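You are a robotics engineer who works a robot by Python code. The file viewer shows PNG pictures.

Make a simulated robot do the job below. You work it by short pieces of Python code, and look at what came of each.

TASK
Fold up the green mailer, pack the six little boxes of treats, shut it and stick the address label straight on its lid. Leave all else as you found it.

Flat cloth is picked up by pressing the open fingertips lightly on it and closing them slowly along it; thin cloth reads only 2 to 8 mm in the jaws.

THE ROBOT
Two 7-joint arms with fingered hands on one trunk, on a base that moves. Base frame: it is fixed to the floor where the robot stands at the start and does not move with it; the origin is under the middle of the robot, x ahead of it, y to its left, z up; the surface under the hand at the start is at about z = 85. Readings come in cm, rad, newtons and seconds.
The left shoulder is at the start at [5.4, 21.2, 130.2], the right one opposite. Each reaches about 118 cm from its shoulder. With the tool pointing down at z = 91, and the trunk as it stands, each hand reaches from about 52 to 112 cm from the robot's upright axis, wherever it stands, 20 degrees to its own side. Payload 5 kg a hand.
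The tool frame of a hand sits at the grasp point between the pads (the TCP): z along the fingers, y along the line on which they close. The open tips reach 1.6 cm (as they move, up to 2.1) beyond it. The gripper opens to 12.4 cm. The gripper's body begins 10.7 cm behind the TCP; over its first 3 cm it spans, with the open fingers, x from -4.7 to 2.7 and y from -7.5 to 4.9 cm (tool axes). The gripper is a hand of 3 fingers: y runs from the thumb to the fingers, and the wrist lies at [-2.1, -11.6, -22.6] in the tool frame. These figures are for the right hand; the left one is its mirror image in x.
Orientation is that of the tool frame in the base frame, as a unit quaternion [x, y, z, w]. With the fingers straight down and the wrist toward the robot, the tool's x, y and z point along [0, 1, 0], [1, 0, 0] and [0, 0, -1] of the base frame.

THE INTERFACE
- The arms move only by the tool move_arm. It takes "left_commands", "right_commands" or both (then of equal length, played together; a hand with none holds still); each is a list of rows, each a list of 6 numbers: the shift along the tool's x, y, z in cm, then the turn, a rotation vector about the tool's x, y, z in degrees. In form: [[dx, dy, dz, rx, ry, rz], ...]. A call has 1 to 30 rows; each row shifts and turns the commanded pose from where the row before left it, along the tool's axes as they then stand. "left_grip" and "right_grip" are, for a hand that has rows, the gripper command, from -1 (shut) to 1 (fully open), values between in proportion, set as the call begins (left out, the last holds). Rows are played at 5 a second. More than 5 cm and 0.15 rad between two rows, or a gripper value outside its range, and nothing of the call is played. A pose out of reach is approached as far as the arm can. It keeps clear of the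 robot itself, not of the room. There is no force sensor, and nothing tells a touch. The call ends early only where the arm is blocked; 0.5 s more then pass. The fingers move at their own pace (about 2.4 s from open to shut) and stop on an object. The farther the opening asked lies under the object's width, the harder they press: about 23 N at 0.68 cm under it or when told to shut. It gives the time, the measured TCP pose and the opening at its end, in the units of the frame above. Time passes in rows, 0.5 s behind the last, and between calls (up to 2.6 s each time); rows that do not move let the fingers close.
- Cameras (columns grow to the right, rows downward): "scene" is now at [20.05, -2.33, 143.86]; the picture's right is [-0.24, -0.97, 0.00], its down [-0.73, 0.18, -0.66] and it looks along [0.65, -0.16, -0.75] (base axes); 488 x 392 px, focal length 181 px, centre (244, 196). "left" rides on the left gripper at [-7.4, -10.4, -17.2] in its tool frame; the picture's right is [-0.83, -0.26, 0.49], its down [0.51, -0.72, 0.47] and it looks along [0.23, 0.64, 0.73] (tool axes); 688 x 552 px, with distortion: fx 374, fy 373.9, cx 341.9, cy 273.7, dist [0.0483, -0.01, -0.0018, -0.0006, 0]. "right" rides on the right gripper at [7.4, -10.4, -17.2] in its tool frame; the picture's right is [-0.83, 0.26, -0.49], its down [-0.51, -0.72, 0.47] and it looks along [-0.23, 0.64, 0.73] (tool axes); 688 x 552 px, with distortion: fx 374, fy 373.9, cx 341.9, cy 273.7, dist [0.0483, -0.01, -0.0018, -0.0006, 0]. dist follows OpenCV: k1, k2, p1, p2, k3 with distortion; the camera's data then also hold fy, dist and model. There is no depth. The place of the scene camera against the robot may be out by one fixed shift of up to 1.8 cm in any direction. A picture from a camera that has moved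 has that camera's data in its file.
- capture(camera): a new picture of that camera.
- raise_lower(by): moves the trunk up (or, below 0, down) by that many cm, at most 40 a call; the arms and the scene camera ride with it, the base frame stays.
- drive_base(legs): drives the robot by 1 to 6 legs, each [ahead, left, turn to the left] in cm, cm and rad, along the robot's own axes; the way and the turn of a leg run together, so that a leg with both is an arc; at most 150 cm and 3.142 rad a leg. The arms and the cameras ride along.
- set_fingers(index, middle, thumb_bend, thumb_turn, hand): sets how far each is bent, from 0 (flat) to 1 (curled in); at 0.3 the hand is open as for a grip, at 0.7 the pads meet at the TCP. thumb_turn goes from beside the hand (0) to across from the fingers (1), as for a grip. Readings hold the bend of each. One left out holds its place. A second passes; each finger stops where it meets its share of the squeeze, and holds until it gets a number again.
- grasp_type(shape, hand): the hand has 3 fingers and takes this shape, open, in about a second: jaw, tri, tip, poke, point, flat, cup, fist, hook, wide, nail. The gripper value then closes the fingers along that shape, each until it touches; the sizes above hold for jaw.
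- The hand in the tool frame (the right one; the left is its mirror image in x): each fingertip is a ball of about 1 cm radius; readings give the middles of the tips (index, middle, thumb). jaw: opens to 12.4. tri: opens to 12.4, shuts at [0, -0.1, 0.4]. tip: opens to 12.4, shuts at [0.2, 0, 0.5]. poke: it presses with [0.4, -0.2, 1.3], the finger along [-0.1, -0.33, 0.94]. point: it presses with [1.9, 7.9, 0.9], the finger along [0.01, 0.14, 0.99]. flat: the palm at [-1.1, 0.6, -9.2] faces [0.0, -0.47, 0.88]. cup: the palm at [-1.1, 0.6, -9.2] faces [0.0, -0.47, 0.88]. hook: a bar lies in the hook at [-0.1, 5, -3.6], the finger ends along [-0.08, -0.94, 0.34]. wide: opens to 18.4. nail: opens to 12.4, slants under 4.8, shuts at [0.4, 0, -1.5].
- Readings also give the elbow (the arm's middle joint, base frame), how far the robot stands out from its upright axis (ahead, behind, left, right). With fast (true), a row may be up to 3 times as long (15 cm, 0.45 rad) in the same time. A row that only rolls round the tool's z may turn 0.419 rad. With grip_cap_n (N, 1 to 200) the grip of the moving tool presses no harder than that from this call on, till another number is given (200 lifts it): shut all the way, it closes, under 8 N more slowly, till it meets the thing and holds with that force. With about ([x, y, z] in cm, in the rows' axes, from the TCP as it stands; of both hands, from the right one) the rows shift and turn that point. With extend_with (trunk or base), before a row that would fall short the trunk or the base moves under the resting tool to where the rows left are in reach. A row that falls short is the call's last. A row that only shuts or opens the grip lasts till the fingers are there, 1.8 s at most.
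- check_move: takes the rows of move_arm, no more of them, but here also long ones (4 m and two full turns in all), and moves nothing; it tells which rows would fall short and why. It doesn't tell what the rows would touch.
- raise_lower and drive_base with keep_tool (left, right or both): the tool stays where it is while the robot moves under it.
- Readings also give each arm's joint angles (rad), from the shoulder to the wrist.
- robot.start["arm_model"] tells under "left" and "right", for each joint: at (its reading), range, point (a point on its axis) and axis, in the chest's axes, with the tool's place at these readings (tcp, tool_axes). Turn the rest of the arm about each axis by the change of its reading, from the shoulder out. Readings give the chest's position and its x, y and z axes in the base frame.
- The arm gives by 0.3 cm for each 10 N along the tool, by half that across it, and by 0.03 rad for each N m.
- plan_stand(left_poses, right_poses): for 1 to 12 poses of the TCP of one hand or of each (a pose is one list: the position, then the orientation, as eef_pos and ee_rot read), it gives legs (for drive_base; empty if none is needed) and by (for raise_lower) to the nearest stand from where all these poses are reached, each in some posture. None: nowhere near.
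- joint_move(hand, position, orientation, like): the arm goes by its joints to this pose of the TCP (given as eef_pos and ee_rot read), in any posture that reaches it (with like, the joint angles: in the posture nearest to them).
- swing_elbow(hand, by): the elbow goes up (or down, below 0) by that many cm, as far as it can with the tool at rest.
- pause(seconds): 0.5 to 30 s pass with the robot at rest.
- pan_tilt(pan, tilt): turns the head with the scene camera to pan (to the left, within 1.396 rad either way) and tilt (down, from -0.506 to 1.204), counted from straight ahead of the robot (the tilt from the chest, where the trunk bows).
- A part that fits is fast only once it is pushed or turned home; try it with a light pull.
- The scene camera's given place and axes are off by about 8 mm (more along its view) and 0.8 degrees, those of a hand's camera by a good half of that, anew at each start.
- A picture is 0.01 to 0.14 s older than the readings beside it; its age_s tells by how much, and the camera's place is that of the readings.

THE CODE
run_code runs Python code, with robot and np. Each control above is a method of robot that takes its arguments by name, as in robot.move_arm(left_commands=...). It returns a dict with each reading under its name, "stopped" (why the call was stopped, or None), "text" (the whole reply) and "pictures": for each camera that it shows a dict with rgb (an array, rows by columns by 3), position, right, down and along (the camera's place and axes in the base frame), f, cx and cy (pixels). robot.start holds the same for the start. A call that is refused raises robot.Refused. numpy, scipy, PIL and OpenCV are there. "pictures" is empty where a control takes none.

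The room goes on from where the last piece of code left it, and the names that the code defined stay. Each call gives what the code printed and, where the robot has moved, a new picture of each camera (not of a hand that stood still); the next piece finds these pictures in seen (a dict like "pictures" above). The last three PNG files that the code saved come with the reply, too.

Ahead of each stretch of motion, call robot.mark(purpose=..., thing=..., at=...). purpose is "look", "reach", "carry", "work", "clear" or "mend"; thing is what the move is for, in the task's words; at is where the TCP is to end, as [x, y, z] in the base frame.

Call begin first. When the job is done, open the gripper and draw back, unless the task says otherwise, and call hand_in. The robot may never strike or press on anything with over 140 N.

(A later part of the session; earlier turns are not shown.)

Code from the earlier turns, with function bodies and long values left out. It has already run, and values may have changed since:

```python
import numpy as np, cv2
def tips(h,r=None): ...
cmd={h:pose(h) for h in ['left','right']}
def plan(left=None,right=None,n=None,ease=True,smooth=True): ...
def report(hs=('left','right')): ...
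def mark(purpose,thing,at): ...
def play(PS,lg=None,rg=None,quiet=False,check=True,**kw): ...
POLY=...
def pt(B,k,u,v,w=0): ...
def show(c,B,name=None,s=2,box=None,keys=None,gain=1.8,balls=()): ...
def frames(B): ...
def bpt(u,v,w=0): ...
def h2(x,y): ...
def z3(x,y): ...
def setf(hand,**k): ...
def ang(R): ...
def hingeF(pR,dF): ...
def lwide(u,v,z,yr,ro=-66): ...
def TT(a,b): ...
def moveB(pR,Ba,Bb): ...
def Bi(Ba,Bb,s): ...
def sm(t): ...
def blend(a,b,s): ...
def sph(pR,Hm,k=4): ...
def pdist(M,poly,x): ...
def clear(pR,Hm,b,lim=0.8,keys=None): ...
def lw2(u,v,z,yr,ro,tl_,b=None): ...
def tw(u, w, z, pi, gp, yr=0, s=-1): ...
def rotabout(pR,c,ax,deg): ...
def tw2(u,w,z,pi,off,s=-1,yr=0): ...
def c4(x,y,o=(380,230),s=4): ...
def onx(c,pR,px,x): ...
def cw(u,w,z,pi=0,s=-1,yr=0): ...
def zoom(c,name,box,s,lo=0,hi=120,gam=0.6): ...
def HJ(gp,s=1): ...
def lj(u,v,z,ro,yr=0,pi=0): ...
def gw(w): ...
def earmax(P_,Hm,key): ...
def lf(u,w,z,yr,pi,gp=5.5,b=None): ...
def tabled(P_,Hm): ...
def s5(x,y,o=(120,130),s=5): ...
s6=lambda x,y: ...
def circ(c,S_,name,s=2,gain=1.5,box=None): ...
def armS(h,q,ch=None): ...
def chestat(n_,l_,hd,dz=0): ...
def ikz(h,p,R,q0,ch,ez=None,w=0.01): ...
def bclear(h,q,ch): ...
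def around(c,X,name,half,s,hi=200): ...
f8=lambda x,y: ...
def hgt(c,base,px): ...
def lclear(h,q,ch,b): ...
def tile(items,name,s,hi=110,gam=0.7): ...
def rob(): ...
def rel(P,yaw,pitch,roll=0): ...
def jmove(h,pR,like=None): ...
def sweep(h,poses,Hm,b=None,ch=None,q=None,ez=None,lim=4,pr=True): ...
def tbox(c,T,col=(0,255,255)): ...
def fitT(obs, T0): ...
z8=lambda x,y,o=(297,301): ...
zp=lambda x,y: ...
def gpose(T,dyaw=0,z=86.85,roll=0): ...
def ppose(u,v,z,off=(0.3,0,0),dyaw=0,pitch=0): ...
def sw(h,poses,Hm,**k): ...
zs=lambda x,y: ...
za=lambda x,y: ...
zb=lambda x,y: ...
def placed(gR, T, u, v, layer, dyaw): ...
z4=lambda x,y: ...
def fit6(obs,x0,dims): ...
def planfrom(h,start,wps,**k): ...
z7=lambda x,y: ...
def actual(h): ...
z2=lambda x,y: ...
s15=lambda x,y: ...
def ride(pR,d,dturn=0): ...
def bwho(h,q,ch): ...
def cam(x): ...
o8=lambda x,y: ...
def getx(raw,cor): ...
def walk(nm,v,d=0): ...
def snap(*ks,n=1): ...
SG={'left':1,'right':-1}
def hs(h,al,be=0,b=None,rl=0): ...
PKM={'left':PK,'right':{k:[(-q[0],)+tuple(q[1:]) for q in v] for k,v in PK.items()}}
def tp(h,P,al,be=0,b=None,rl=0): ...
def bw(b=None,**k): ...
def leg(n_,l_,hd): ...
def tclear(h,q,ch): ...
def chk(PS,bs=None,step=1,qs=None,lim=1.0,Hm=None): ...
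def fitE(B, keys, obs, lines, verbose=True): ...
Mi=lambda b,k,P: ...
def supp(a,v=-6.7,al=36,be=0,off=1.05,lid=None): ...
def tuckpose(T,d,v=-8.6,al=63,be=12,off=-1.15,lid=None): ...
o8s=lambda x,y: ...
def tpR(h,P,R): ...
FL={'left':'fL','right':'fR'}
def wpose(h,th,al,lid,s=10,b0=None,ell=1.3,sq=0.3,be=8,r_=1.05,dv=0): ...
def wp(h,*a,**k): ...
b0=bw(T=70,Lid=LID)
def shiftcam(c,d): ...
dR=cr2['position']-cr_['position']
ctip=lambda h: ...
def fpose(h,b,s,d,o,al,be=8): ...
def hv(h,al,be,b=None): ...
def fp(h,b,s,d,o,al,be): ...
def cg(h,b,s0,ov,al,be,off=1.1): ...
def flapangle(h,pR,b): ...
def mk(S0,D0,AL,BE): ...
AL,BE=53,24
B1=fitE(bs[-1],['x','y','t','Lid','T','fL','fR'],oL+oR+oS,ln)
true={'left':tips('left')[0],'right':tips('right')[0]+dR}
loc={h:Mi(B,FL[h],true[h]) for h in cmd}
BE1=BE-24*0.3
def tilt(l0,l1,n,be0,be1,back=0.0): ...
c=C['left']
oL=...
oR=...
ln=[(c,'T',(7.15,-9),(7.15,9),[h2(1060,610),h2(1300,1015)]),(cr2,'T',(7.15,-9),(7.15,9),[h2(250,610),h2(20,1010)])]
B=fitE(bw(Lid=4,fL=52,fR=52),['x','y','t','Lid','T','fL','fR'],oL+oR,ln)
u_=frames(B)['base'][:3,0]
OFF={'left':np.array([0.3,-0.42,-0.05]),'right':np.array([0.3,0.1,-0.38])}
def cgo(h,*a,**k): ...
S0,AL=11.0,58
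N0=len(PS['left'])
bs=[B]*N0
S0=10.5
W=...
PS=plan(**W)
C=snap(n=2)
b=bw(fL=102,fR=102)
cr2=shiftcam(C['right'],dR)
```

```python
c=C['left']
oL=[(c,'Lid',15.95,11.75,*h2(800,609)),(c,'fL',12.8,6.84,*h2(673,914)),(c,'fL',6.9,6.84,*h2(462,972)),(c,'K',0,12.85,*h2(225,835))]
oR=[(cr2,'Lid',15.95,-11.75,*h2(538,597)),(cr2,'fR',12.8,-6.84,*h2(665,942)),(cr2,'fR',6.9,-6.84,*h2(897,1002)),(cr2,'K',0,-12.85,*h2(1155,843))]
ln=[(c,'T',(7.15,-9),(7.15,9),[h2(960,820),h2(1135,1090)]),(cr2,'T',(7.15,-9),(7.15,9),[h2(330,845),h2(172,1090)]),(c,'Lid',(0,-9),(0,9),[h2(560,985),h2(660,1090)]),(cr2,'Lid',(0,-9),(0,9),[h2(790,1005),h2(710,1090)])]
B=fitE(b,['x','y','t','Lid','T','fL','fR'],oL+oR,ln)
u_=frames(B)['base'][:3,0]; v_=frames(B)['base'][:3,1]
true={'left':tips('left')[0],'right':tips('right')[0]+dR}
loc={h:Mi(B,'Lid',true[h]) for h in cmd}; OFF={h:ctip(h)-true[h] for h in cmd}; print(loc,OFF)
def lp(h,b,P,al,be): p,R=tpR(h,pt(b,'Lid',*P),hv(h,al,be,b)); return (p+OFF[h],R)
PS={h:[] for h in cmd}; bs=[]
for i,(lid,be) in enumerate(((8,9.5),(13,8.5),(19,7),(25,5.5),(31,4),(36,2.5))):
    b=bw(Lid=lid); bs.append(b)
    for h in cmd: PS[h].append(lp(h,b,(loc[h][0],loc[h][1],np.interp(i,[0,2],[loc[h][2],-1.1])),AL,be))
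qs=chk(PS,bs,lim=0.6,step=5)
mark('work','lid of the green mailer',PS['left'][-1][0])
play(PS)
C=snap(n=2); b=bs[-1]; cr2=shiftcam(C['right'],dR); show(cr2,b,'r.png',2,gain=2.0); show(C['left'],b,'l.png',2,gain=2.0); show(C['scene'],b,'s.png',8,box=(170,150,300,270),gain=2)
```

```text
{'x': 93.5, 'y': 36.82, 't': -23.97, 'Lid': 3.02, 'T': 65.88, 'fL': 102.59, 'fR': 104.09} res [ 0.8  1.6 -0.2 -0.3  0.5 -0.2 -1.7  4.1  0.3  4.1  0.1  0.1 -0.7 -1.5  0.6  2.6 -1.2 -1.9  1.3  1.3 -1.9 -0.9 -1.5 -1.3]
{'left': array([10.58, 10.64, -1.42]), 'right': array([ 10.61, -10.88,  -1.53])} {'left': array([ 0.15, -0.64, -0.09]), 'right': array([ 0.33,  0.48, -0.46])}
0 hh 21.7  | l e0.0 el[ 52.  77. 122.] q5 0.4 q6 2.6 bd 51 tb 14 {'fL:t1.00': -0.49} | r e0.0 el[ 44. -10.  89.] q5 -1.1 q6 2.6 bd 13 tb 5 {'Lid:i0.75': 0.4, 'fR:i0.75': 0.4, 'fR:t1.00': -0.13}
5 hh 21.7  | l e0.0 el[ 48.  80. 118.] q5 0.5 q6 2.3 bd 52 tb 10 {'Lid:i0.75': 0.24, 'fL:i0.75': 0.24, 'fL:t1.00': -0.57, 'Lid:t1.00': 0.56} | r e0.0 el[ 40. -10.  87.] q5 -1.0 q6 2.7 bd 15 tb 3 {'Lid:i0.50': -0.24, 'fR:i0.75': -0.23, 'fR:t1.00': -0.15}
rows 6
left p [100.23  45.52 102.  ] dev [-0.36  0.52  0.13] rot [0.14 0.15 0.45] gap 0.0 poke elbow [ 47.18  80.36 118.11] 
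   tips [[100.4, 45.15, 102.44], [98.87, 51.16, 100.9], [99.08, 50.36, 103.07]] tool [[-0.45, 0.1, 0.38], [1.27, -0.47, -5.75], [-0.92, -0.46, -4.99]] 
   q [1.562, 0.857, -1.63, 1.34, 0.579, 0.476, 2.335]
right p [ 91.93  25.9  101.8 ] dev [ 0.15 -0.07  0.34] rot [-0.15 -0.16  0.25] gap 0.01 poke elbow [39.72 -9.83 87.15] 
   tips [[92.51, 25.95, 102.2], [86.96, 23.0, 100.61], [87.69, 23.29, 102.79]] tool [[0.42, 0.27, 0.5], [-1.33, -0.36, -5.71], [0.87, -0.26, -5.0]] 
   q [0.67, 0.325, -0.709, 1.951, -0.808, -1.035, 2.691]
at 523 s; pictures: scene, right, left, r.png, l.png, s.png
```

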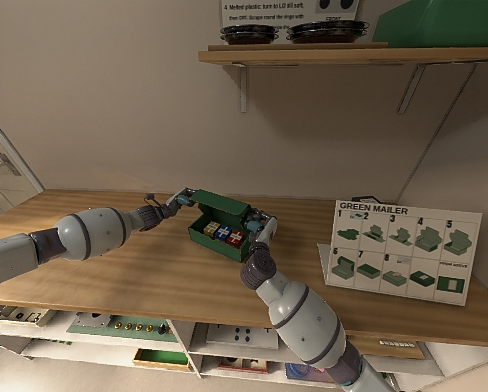

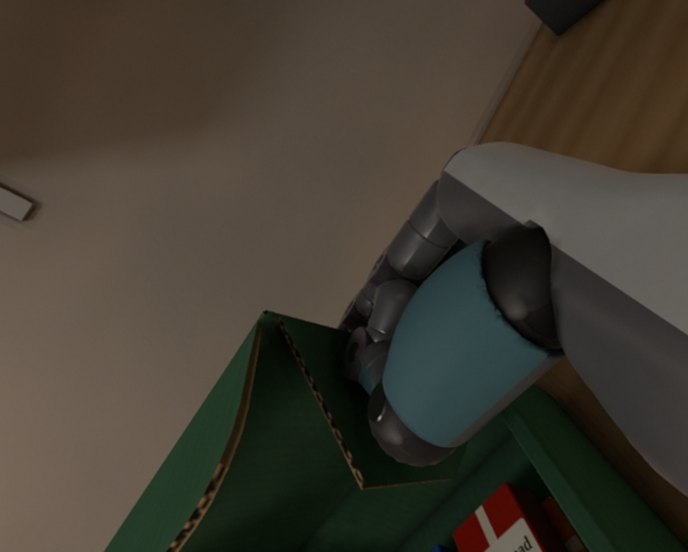

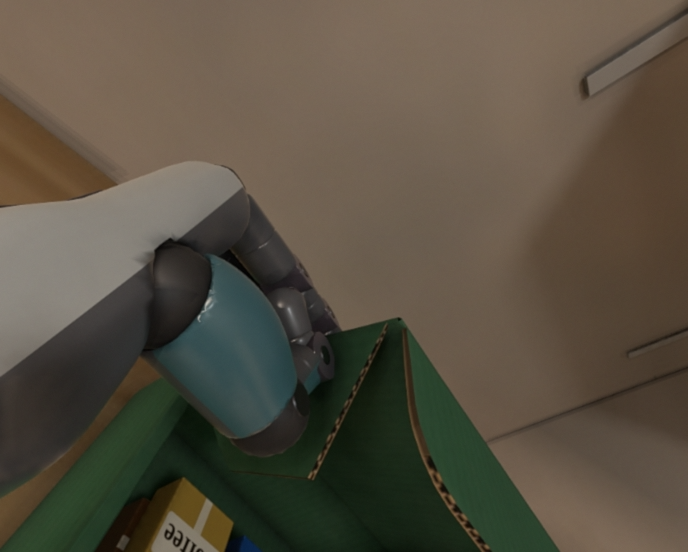

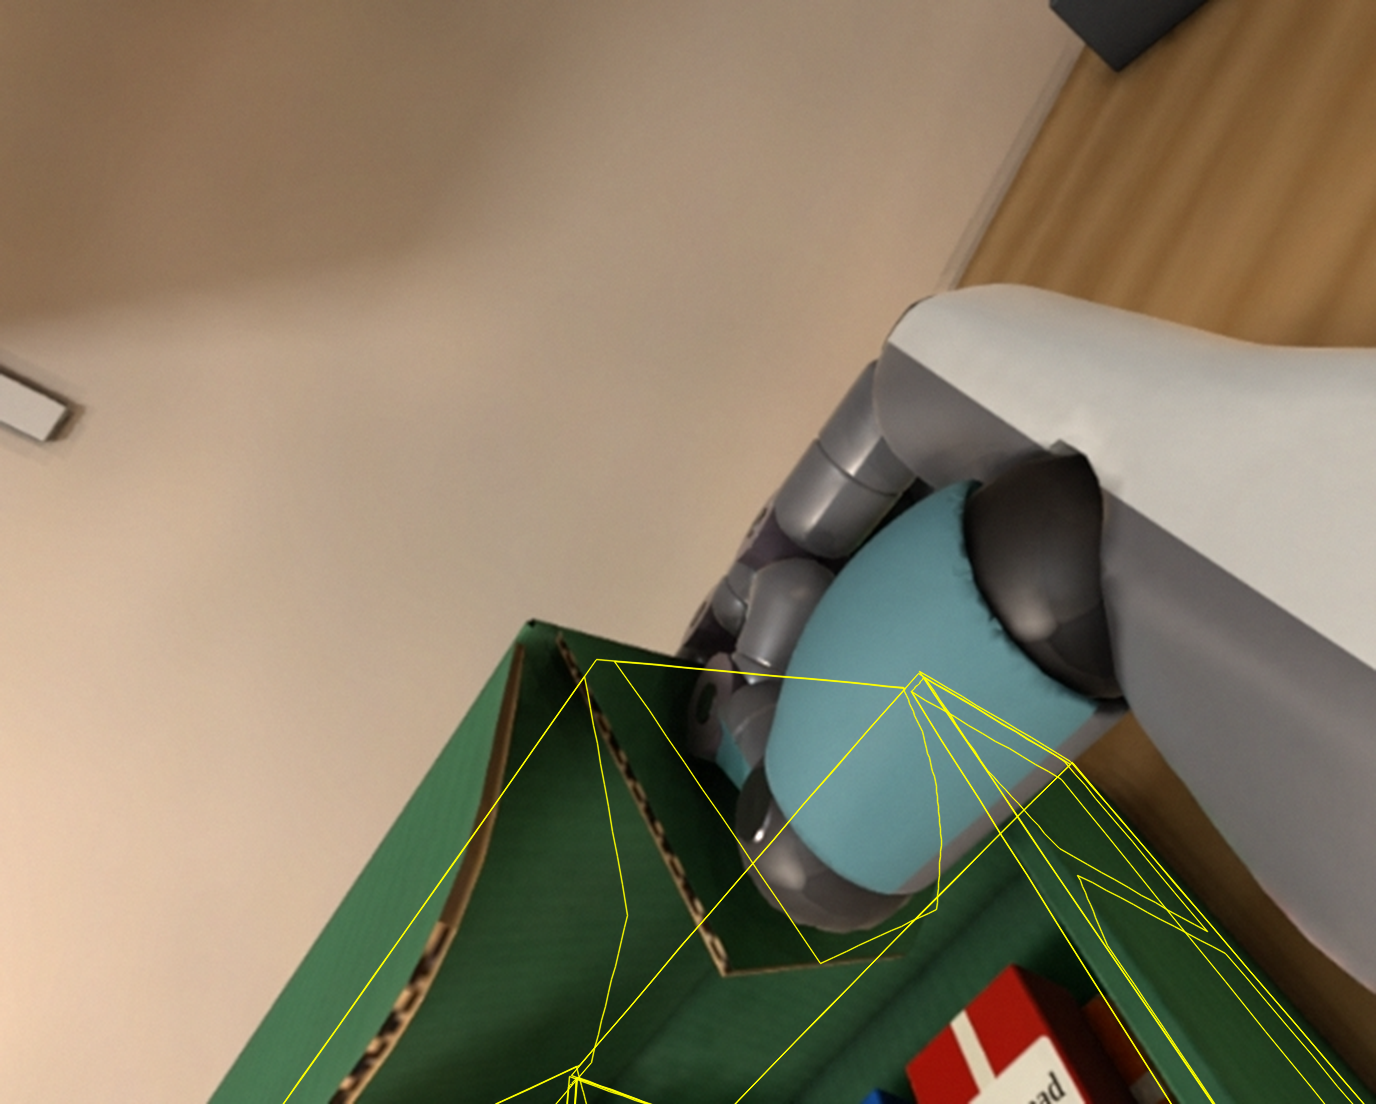

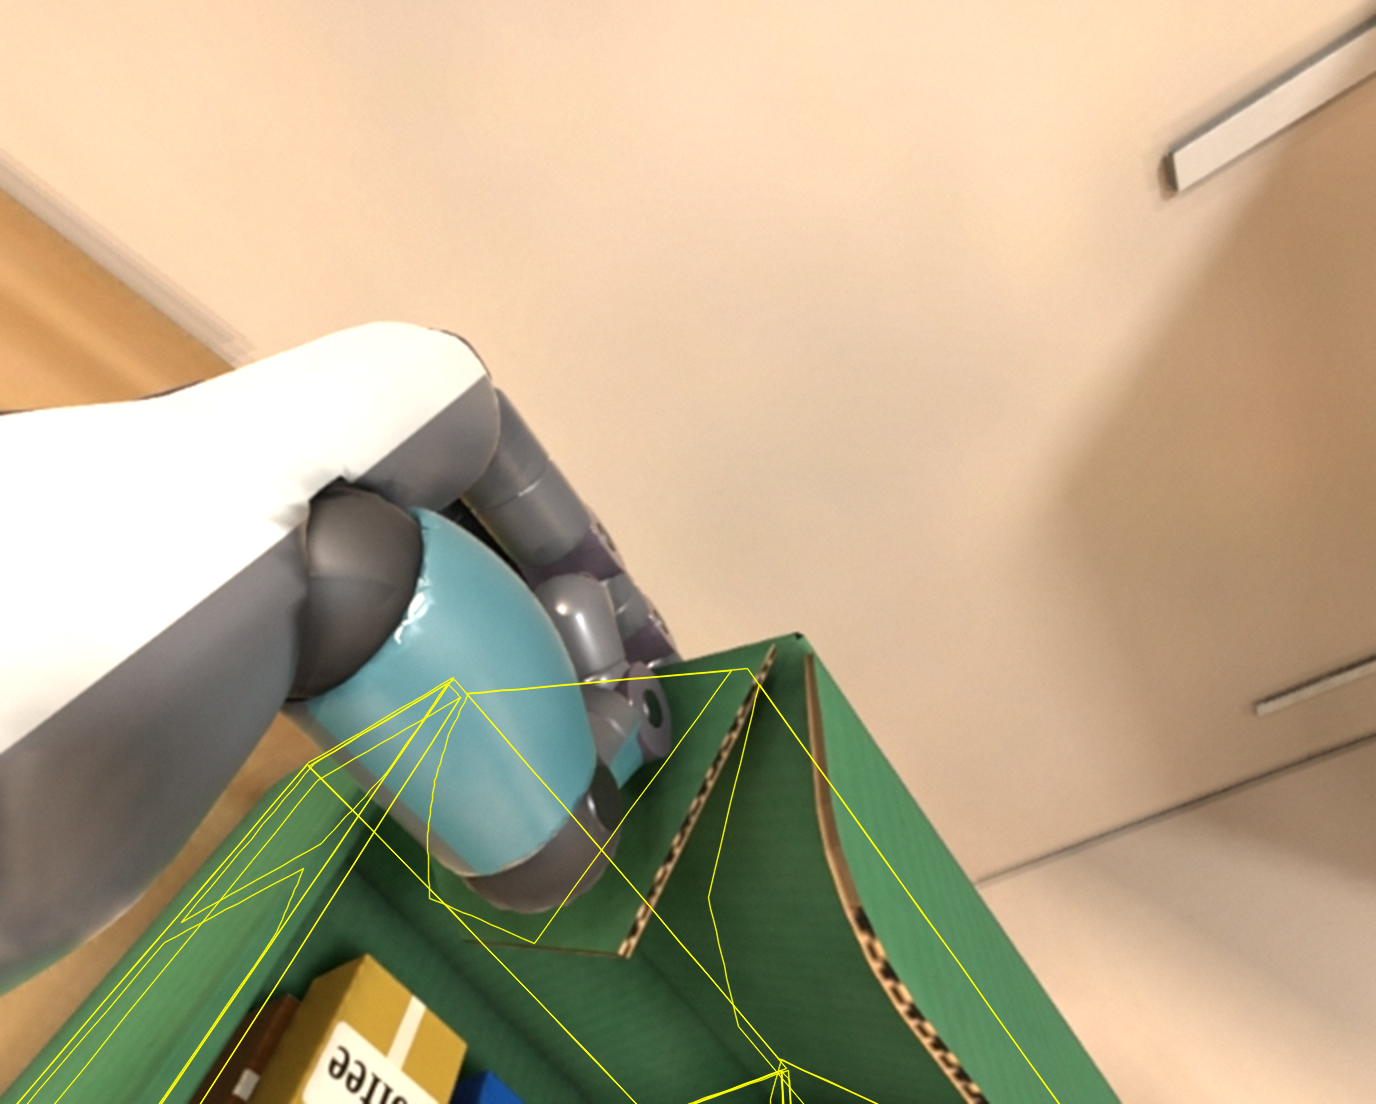

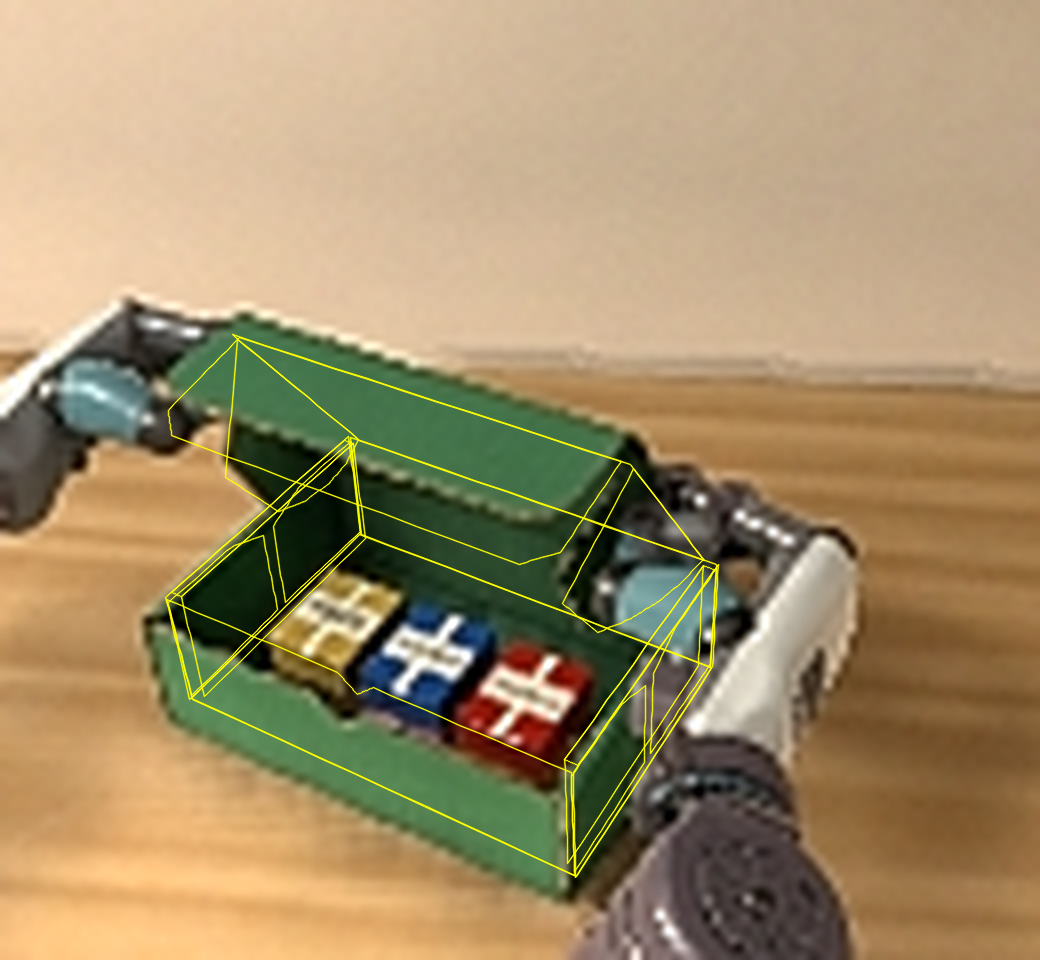

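```python
import inspect
print(B)
print(OFF, dR)
report()
```

```text
{'x': 93.50413574407999, 'y': 36.81503493363004, 't': -23.973506204340296, 'z': 85.2, 'F': 89, 'K': 89, 'Lid': 3.016778376162047, 'T': 65.88273104824849, 'eFL': 90, 'eFR': 90, 'eKL': 90, 'eKR': 90, 'SL': 90, 'SR': 90, 's1L': 90, 's2L': 90, 's1R': 90, 's2R': 90, 'fL': 102.59111379303475, 'fR': 104.09431047042207, 'pitch': 0, 'roll': 0}
{'left': array([ 0.15, -0.64, -0.09]), 'right': array([ 0.33,  0.48, -0.46])} [-0.3   0.02  0.22]
left p [100.23  45.52 102.  ] dev [-0.36  0.52  0.13] rot [0.14 0.15 0.45] gap 0.0 poke elbow [ 47.18  80.36 118.11] 
   tips [[100.4, 45.15, 102.44], [98.87, 51.16, 100.9], [99.08, 50.36, 103.07]] tool [[-0.45, 0.1, 0.38], [1.27, -0.47, -5.75], [-0.92, -0.46, -4.99]] 
   q [1.562, 0.857, -1.63, 1.34, 0.579, 0.476, 2.335]
right p [ 91.93  25.9  101.8 ] dev [ 0.15 -0.07  0.34] rot [-0.15 -0.16  0.25] gap 0.01 poke elbow [39.72 -9.83 87.15] 
   tips [[92.51, 25.95, 102.2], [86.96, 23.0, 100.61], [87.69, 23.29, 102.79]] tool [[0.42, 0.27, 0.5], [-1.33, -0.36, -5.71], [0.87, -0.26, -5.0]] 
   q [0.67, 0.325, -0.709, 1.951, -0.808, -1.035, 2.691]
at 523 s; pictures: none, as the robot has not moved
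```

```python
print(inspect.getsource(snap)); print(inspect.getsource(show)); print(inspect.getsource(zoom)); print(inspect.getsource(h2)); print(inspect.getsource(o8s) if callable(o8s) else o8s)
print(POLY['Lid'],POLY['T'],POLY['fL'],POLY['fR'],POLY['F'],POLY['SL'])
C=snap(2); cr2=shiftcam(C['right'],dR)
b0=bw(B,x=91.5,y=37.5,Lid=23)
show(C['left'],b0,'l.png',2); show(cr2,b0,'r.png',2); show(C['scene'],b0,'s.png',8,box=(170,150,300,270))
```

```text
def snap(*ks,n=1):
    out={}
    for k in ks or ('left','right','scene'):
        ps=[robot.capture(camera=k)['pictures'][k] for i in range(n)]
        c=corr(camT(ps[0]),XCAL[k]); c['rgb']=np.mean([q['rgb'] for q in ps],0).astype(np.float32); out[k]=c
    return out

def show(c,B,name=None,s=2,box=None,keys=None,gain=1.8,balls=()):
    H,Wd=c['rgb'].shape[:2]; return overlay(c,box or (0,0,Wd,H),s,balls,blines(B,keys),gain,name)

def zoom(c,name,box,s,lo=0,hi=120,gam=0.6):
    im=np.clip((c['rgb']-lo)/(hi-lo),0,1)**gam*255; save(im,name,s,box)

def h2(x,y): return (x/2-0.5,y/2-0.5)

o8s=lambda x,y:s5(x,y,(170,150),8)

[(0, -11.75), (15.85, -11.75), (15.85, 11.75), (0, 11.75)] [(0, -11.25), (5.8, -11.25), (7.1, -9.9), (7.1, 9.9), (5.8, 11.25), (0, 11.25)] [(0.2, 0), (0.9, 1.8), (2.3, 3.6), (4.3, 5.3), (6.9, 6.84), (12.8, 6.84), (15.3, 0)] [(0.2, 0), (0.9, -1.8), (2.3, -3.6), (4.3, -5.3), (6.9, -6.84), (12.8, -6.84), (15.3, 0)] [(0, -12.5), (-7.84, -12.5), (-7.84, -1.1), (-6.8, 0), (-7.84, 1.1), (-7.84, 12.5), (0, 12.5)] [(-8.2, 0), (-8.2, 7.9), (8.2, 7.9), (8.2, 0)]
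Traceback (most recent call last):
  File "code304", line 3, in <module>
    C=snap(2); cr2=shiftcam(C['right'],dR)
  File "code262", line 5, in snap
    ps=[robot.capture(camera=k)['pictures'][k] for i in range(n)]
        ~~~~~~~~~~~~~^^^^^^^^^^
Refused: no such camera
at 523 s; pictures: none, as the robot has not moved
```

```python
C=snap(n=2); cr2=shiftcam(C['right'],dR)
b0=bw(B,x=91.5,y=37.5,Lid=23)
show(C['left'],b0,'l.png',2); show(cr2,b0,'r.png',2); show(C['scene'],b0,'s.png',8,box=(170,150,300,270))
```

```text
at 524 s; pictures: l.png, r.png, s.png
```

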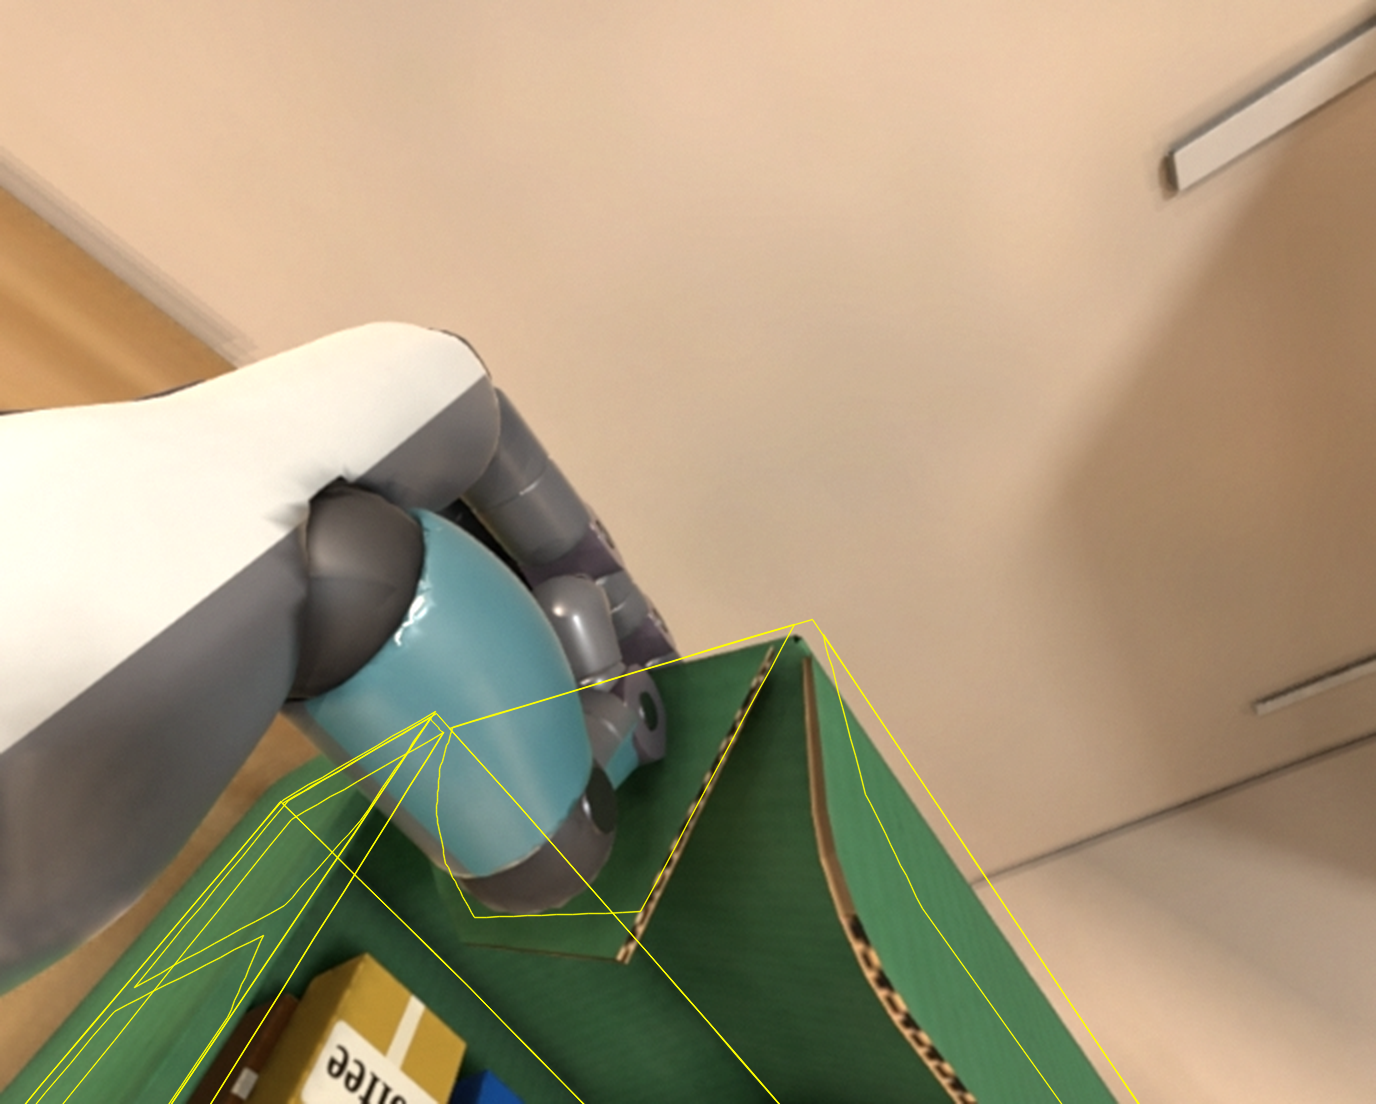

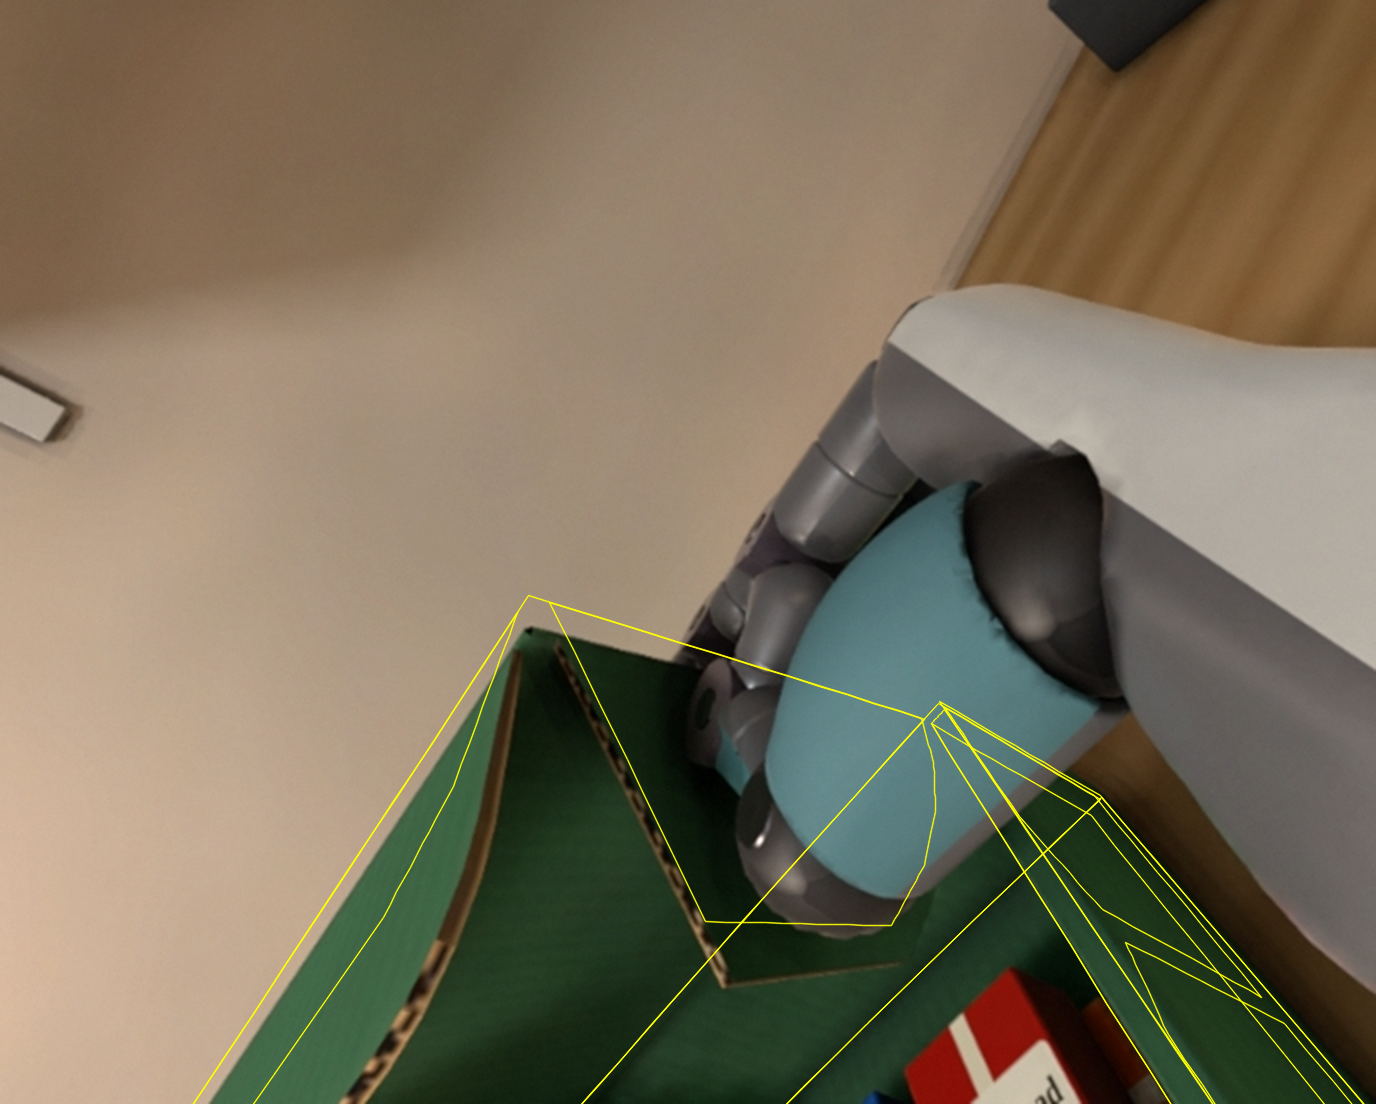

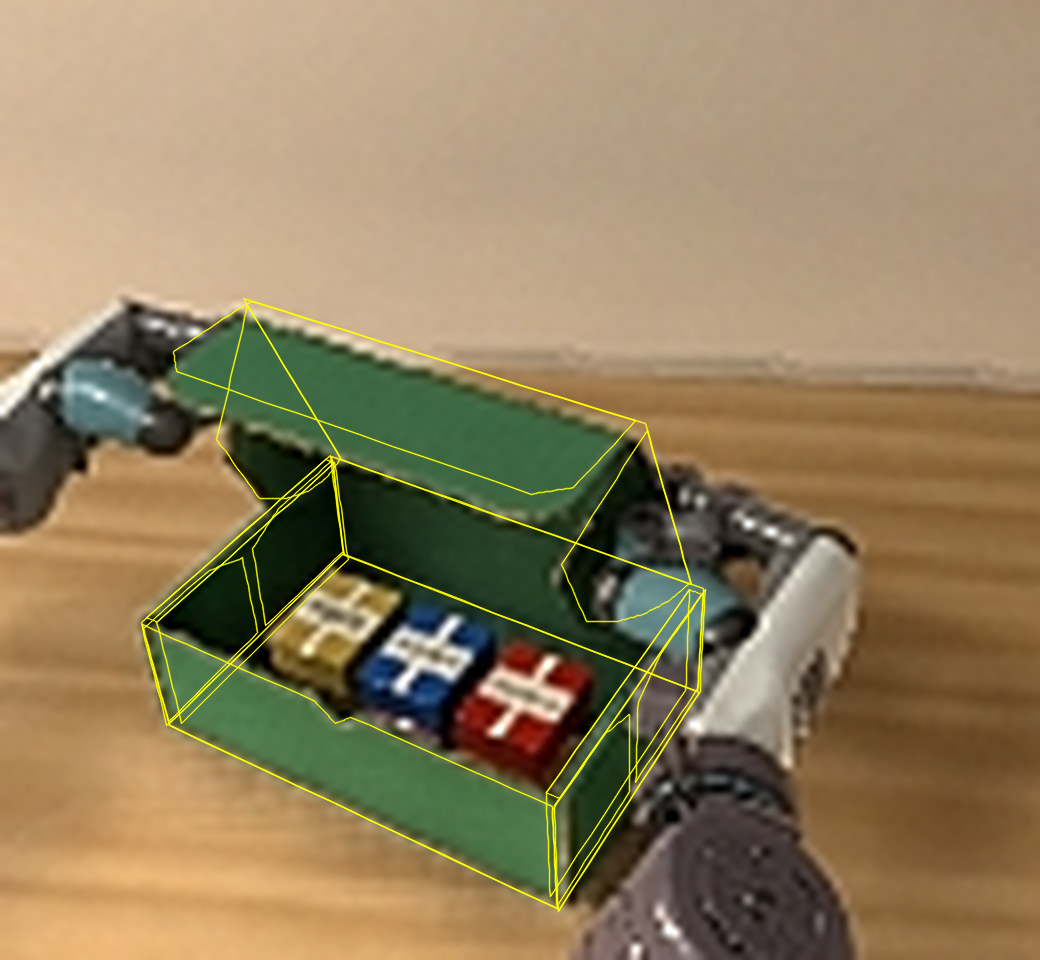

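```python
obs=[(C['left'],'Lid',15.85,11.75,*h2(798,634)),(C['left'],'fL',12.8,6.84,*h2(625,962)),(cr2,'Lid',15.85,-11.75,*h2(529,628)),(cr2,'fR',12.8,-6.84,*h2(725,986)),
(C['scene'],'F',-7.84,12.5,*o8s(143,622)),(C['scene'],'F',0,12.5,*o8s(168,725)),(C['scene'],'F',0,-12.5,*o8s(562,905))]
lines=[(C['left'],'SL',(-8.2,7.9),(8.2,7.9),[h2(355,800),h2(260,935),h2(175,1100)]),(cr2,'SR',(-8.2,-7.9),(8.2,-7.9),[h2(1030,830),h2(1200,1100)])]
b1=fitE(b0,['x','y','t','Lid','fL','fR'],obs,[])
for h in ('left','right'):
    P=np.array(tips(h)[0])+(dR if h=='right' else 0); print(h,Mi(b1,'Lid',P).round(2))
show(C['left'],b1,'l.png',2); show(cr2,b1,'r.png',2); show(C['scene'],b1,'s.png',8,box=(170,150,300,270))
```

```text
{'x': 91.28, 'y': 37.88, 't': -23.96, 'Lid': 25.87, 'fL': 107.74, 'fR': 105.02} res [ 0.4  2.5  0.4 -0.9  0.4  3.5 -0.5 -0.9 -1.2  0.7 -0.8  0.4 -1.6  0.9]
left [ 9.72 10.34 -1.36]
right [  9.57 -10.51  -1.63]
at 524 s; pictures: l.png, r.png, s.png
```

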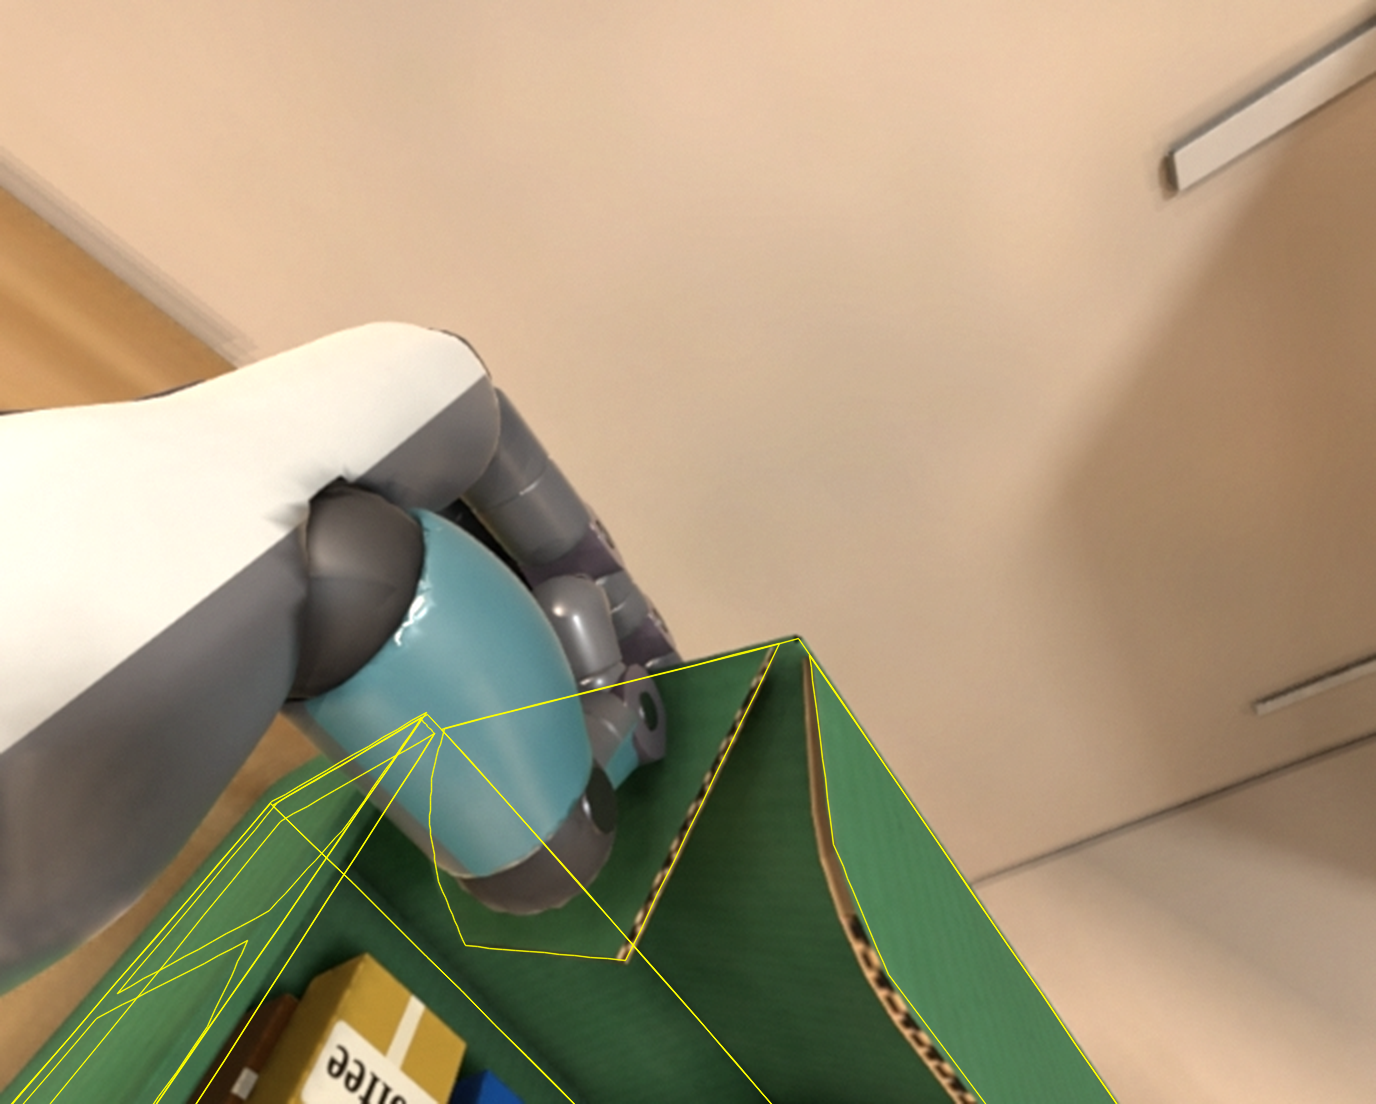

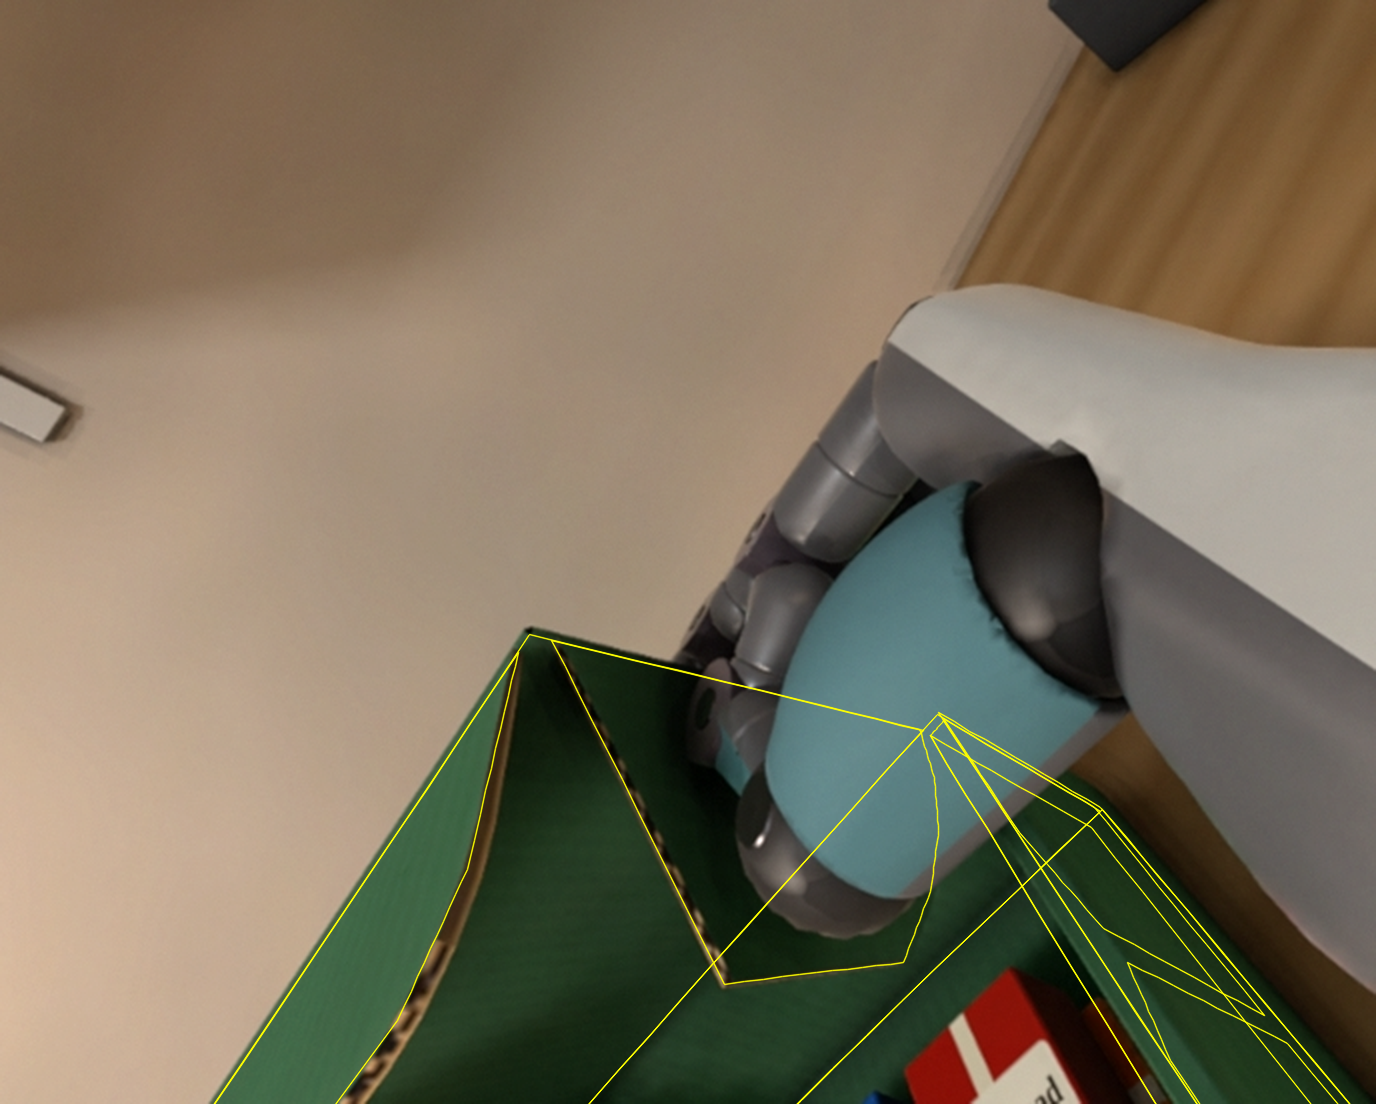

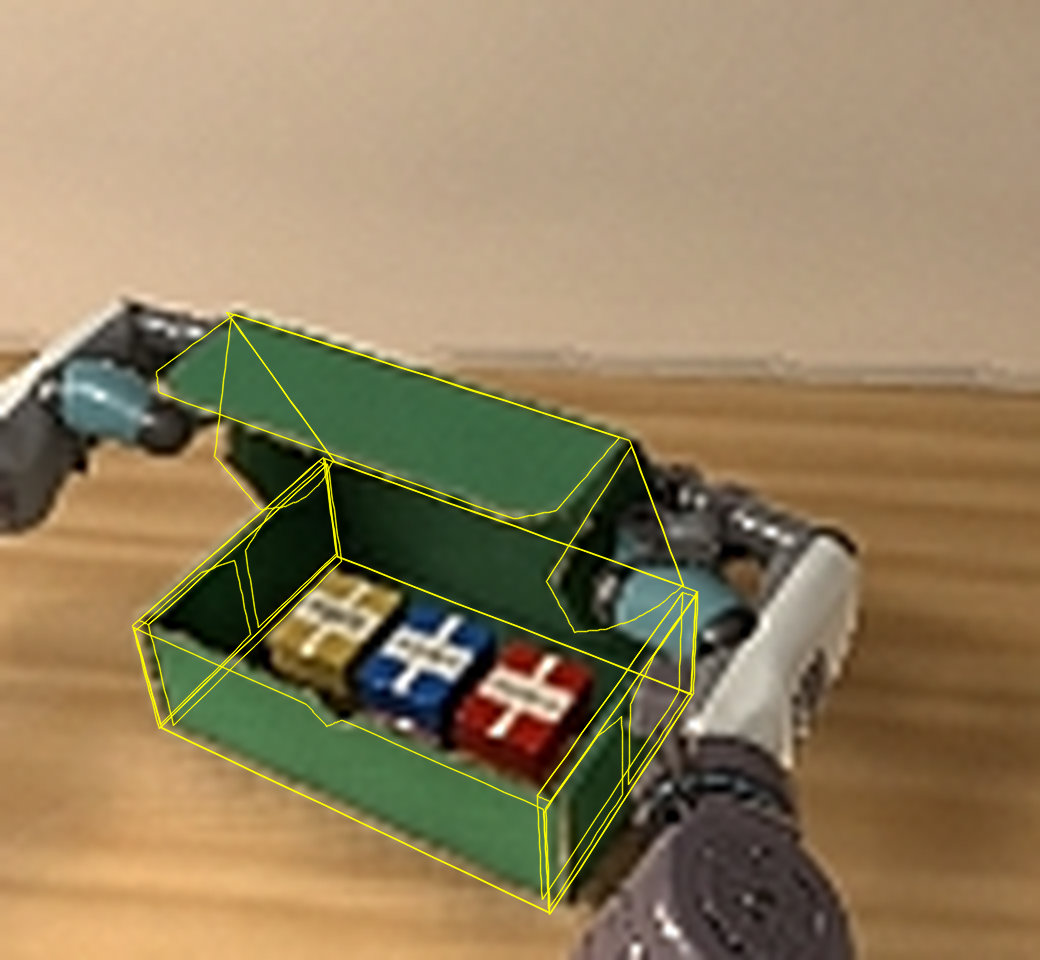

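```python
B=b1
def shiftb(pR,b,du,dz,dv=0,dbe=0,h=None):
    p,R=pR
    d=u_(b)*du+v_(b)*dv+np.array([0,0,dz]) if callable(u_) else None
    return p+d,R
print(u_,v_)
for h in ('left','right'): print(h,flapangle(h,actual(h),B), clear(actual(h),PKM[h],B,2.5,['Lid','T','fL','fR','F','SL','SR','K']))
```

```text
[ 0.91 -0.41  0.  ] [0.41 0.91 0.  ]
left (np.float64(107.0), 't1.00', array([11.6,  2.1])) {'Lid:i0.50': 0.13, 'fL:i0.75': 0.13, 'fL:m1.00': 1.91, 'Lid:m1.00': 1.91, 'Lid:t1.00': 1.15, 'fL:t1.00': -0.0}
right (np.float64(108.0), 't1.00', array([11.3, -1.8])) {'Lid:i0.50': 0.4, 'fR:i0.75': 0.41, 'Lid:m1.00': 1.94, 'fR:m1.00': 1.94, 'Lid:t1.00': 0.92, 'fR:t1.00': -0.1}
at 524 s; pictures: none, as the robot has not moved
```

```python
M=frames(B)['base']; u_=M[:3,0]; v_=M[:3,1]
def lidfor(b,P,w=-1.45):
    ths=np.arange(0,95,0.25); ws=[Mi(bw(b,Lid=t),'Lid',P)[2] for t in ths]
    t=ths[np.argmin(np.abs(np.array(ws)-w))]; return t,Mi(bw(b,Lid=t),'Lid',P).round(2)
P0={h:np.array(tips(h)[0])+(dR if h=='right' else 0) for h in ('left','right')}
N=10; PS={'left':[],'right':[]}; bs=[]
for i in range(1,N+1):
    f=i/N; d=u_*(-3.2*f**1.0)+np.array([0,0,-2.7*f])
    for h in PS:
        p,R=cmd[h]; c=ctip(h)
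        p2,R2=rotabout((p,R),c,v_,-3*f)
        PS[h].append((p2+d,R2))
    t,q=lidfor(B,P0['left']+d); bs.append(bw(B,Lid=t,fL=105,fR=105)); print(i,t,q)
chk(PS,bs,step=3,lim=2.0)
```

```text
1 28.75 [ 9.55 10.34 -1.44]
2 31.25 [ 9.4  10.34 -1.44]
3 33.75 [ 9.28 10.34 -1.43]
4 36.5 [ 9.16 10.34 -1.46]
5 39.0 [ 9.08 10.34 -1.44]
6 41.75 [ 9.   10.34 -1.45]
7 44.5 [ 8.94 10.34 -1.47]
8 47.0 [ 8.91 10.34 -1.44]
9 49.75 [ 8.9  10.34 -1.45]
10 52.5 [ 8.9  10.34 -1.46]
0 hh 21.7  | l e0.0 el[ 47.  80. 117.] q5 0.5 q6 2.3 bd 52 tb 10 {'Lid:i0.75': 0.69, 'fL:i0.75': 0.7, 'Lid:m1.00': 1.52, 'fL:m1.00': 1.52, 'Lid:t1.00': 0.42, 'fL:t1.00': -0.6} | r e0.0 el[ 39. -10.  87.] q5 -1.0 q6 2.7 bd 15 tb 3 {'Lid:i0.50': 0.23, 'fR:i0.75': 0.25, 'Lid:m1.00': 1.97, 'fR:m1.00': 1.97, 'fR:t1.00': -0.09, 'Lid:t1.00': 0.98}
3 hh 21.7  | l e0.0 el[ 47.  80. 117.] q5 0.5 q6 2.3 bd 52 tb 9 {'Lid:i0.75': 0.67, 'fL:i0.75': 0.67, 'fL:m1.00': 1.53, 'Lid:m1.00': 1.53, 'Lid:t1.00': 0.16, 'fL:t1.00': -0.66} | r e0.0 el[ 39. -10.  87.] q5 -1.0 q6 2.7 bd 16 tb 2 {'Lid:i0.50': 0.18, 'fR:i0.75': 0.2, 'Lid:t1.00': 0.76, 'fR:t1.00': -0.15}
6 hh 21.7  | l e0.0 el[ 46.  80. 116.] q5 0.5 q6 2.3 bd 53 tb 8 {'Lid:i0.75': 0.62, 'fL:i0.75': 0.62, 'Lid:m1.00': 1.55, 'fL:m1.00': 1.55, 'Lid:t1.00': -0.13, 'fL:t1.00': -0.74} | r e0.0 el[ 38. -10.  86.] q5 -1.0 q6 2.8 bd 16 tb 2 {'Lid:i0.50': 0.11, 'fR:i0.50': 0.13, 'Lid:t1.00': 0.49, 'fR:t1.00': -0.22}
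9 hh 21.7  | l e0.0 el[ 45.  81. 115.] q5 0.5 q6 2.2 bd 53 tb 7 {'Lid:i0.75': 0.55, 'fL:i0.75': 0.56, 'Lid:m1.00': 1.57, 'fL:m1.00': 1.57, 'Lid:t1.00': -0.44, 'fL:t1.00': -0.83, 'T:t2.00': 1.61} | r e0.0 el[ 37. -10.  86.] q5 -1.0 q6 2.8 bd 17 tb 1 {'Lid:i0.50': 0.04, 'fR:i0.50': 0.06, 'Lid:t1.00': 0.2, 'fR:t1.00': -0.31, 'T:t2.00': 1.96}
at 524 s; pictures: none, as the robot has not moved
```

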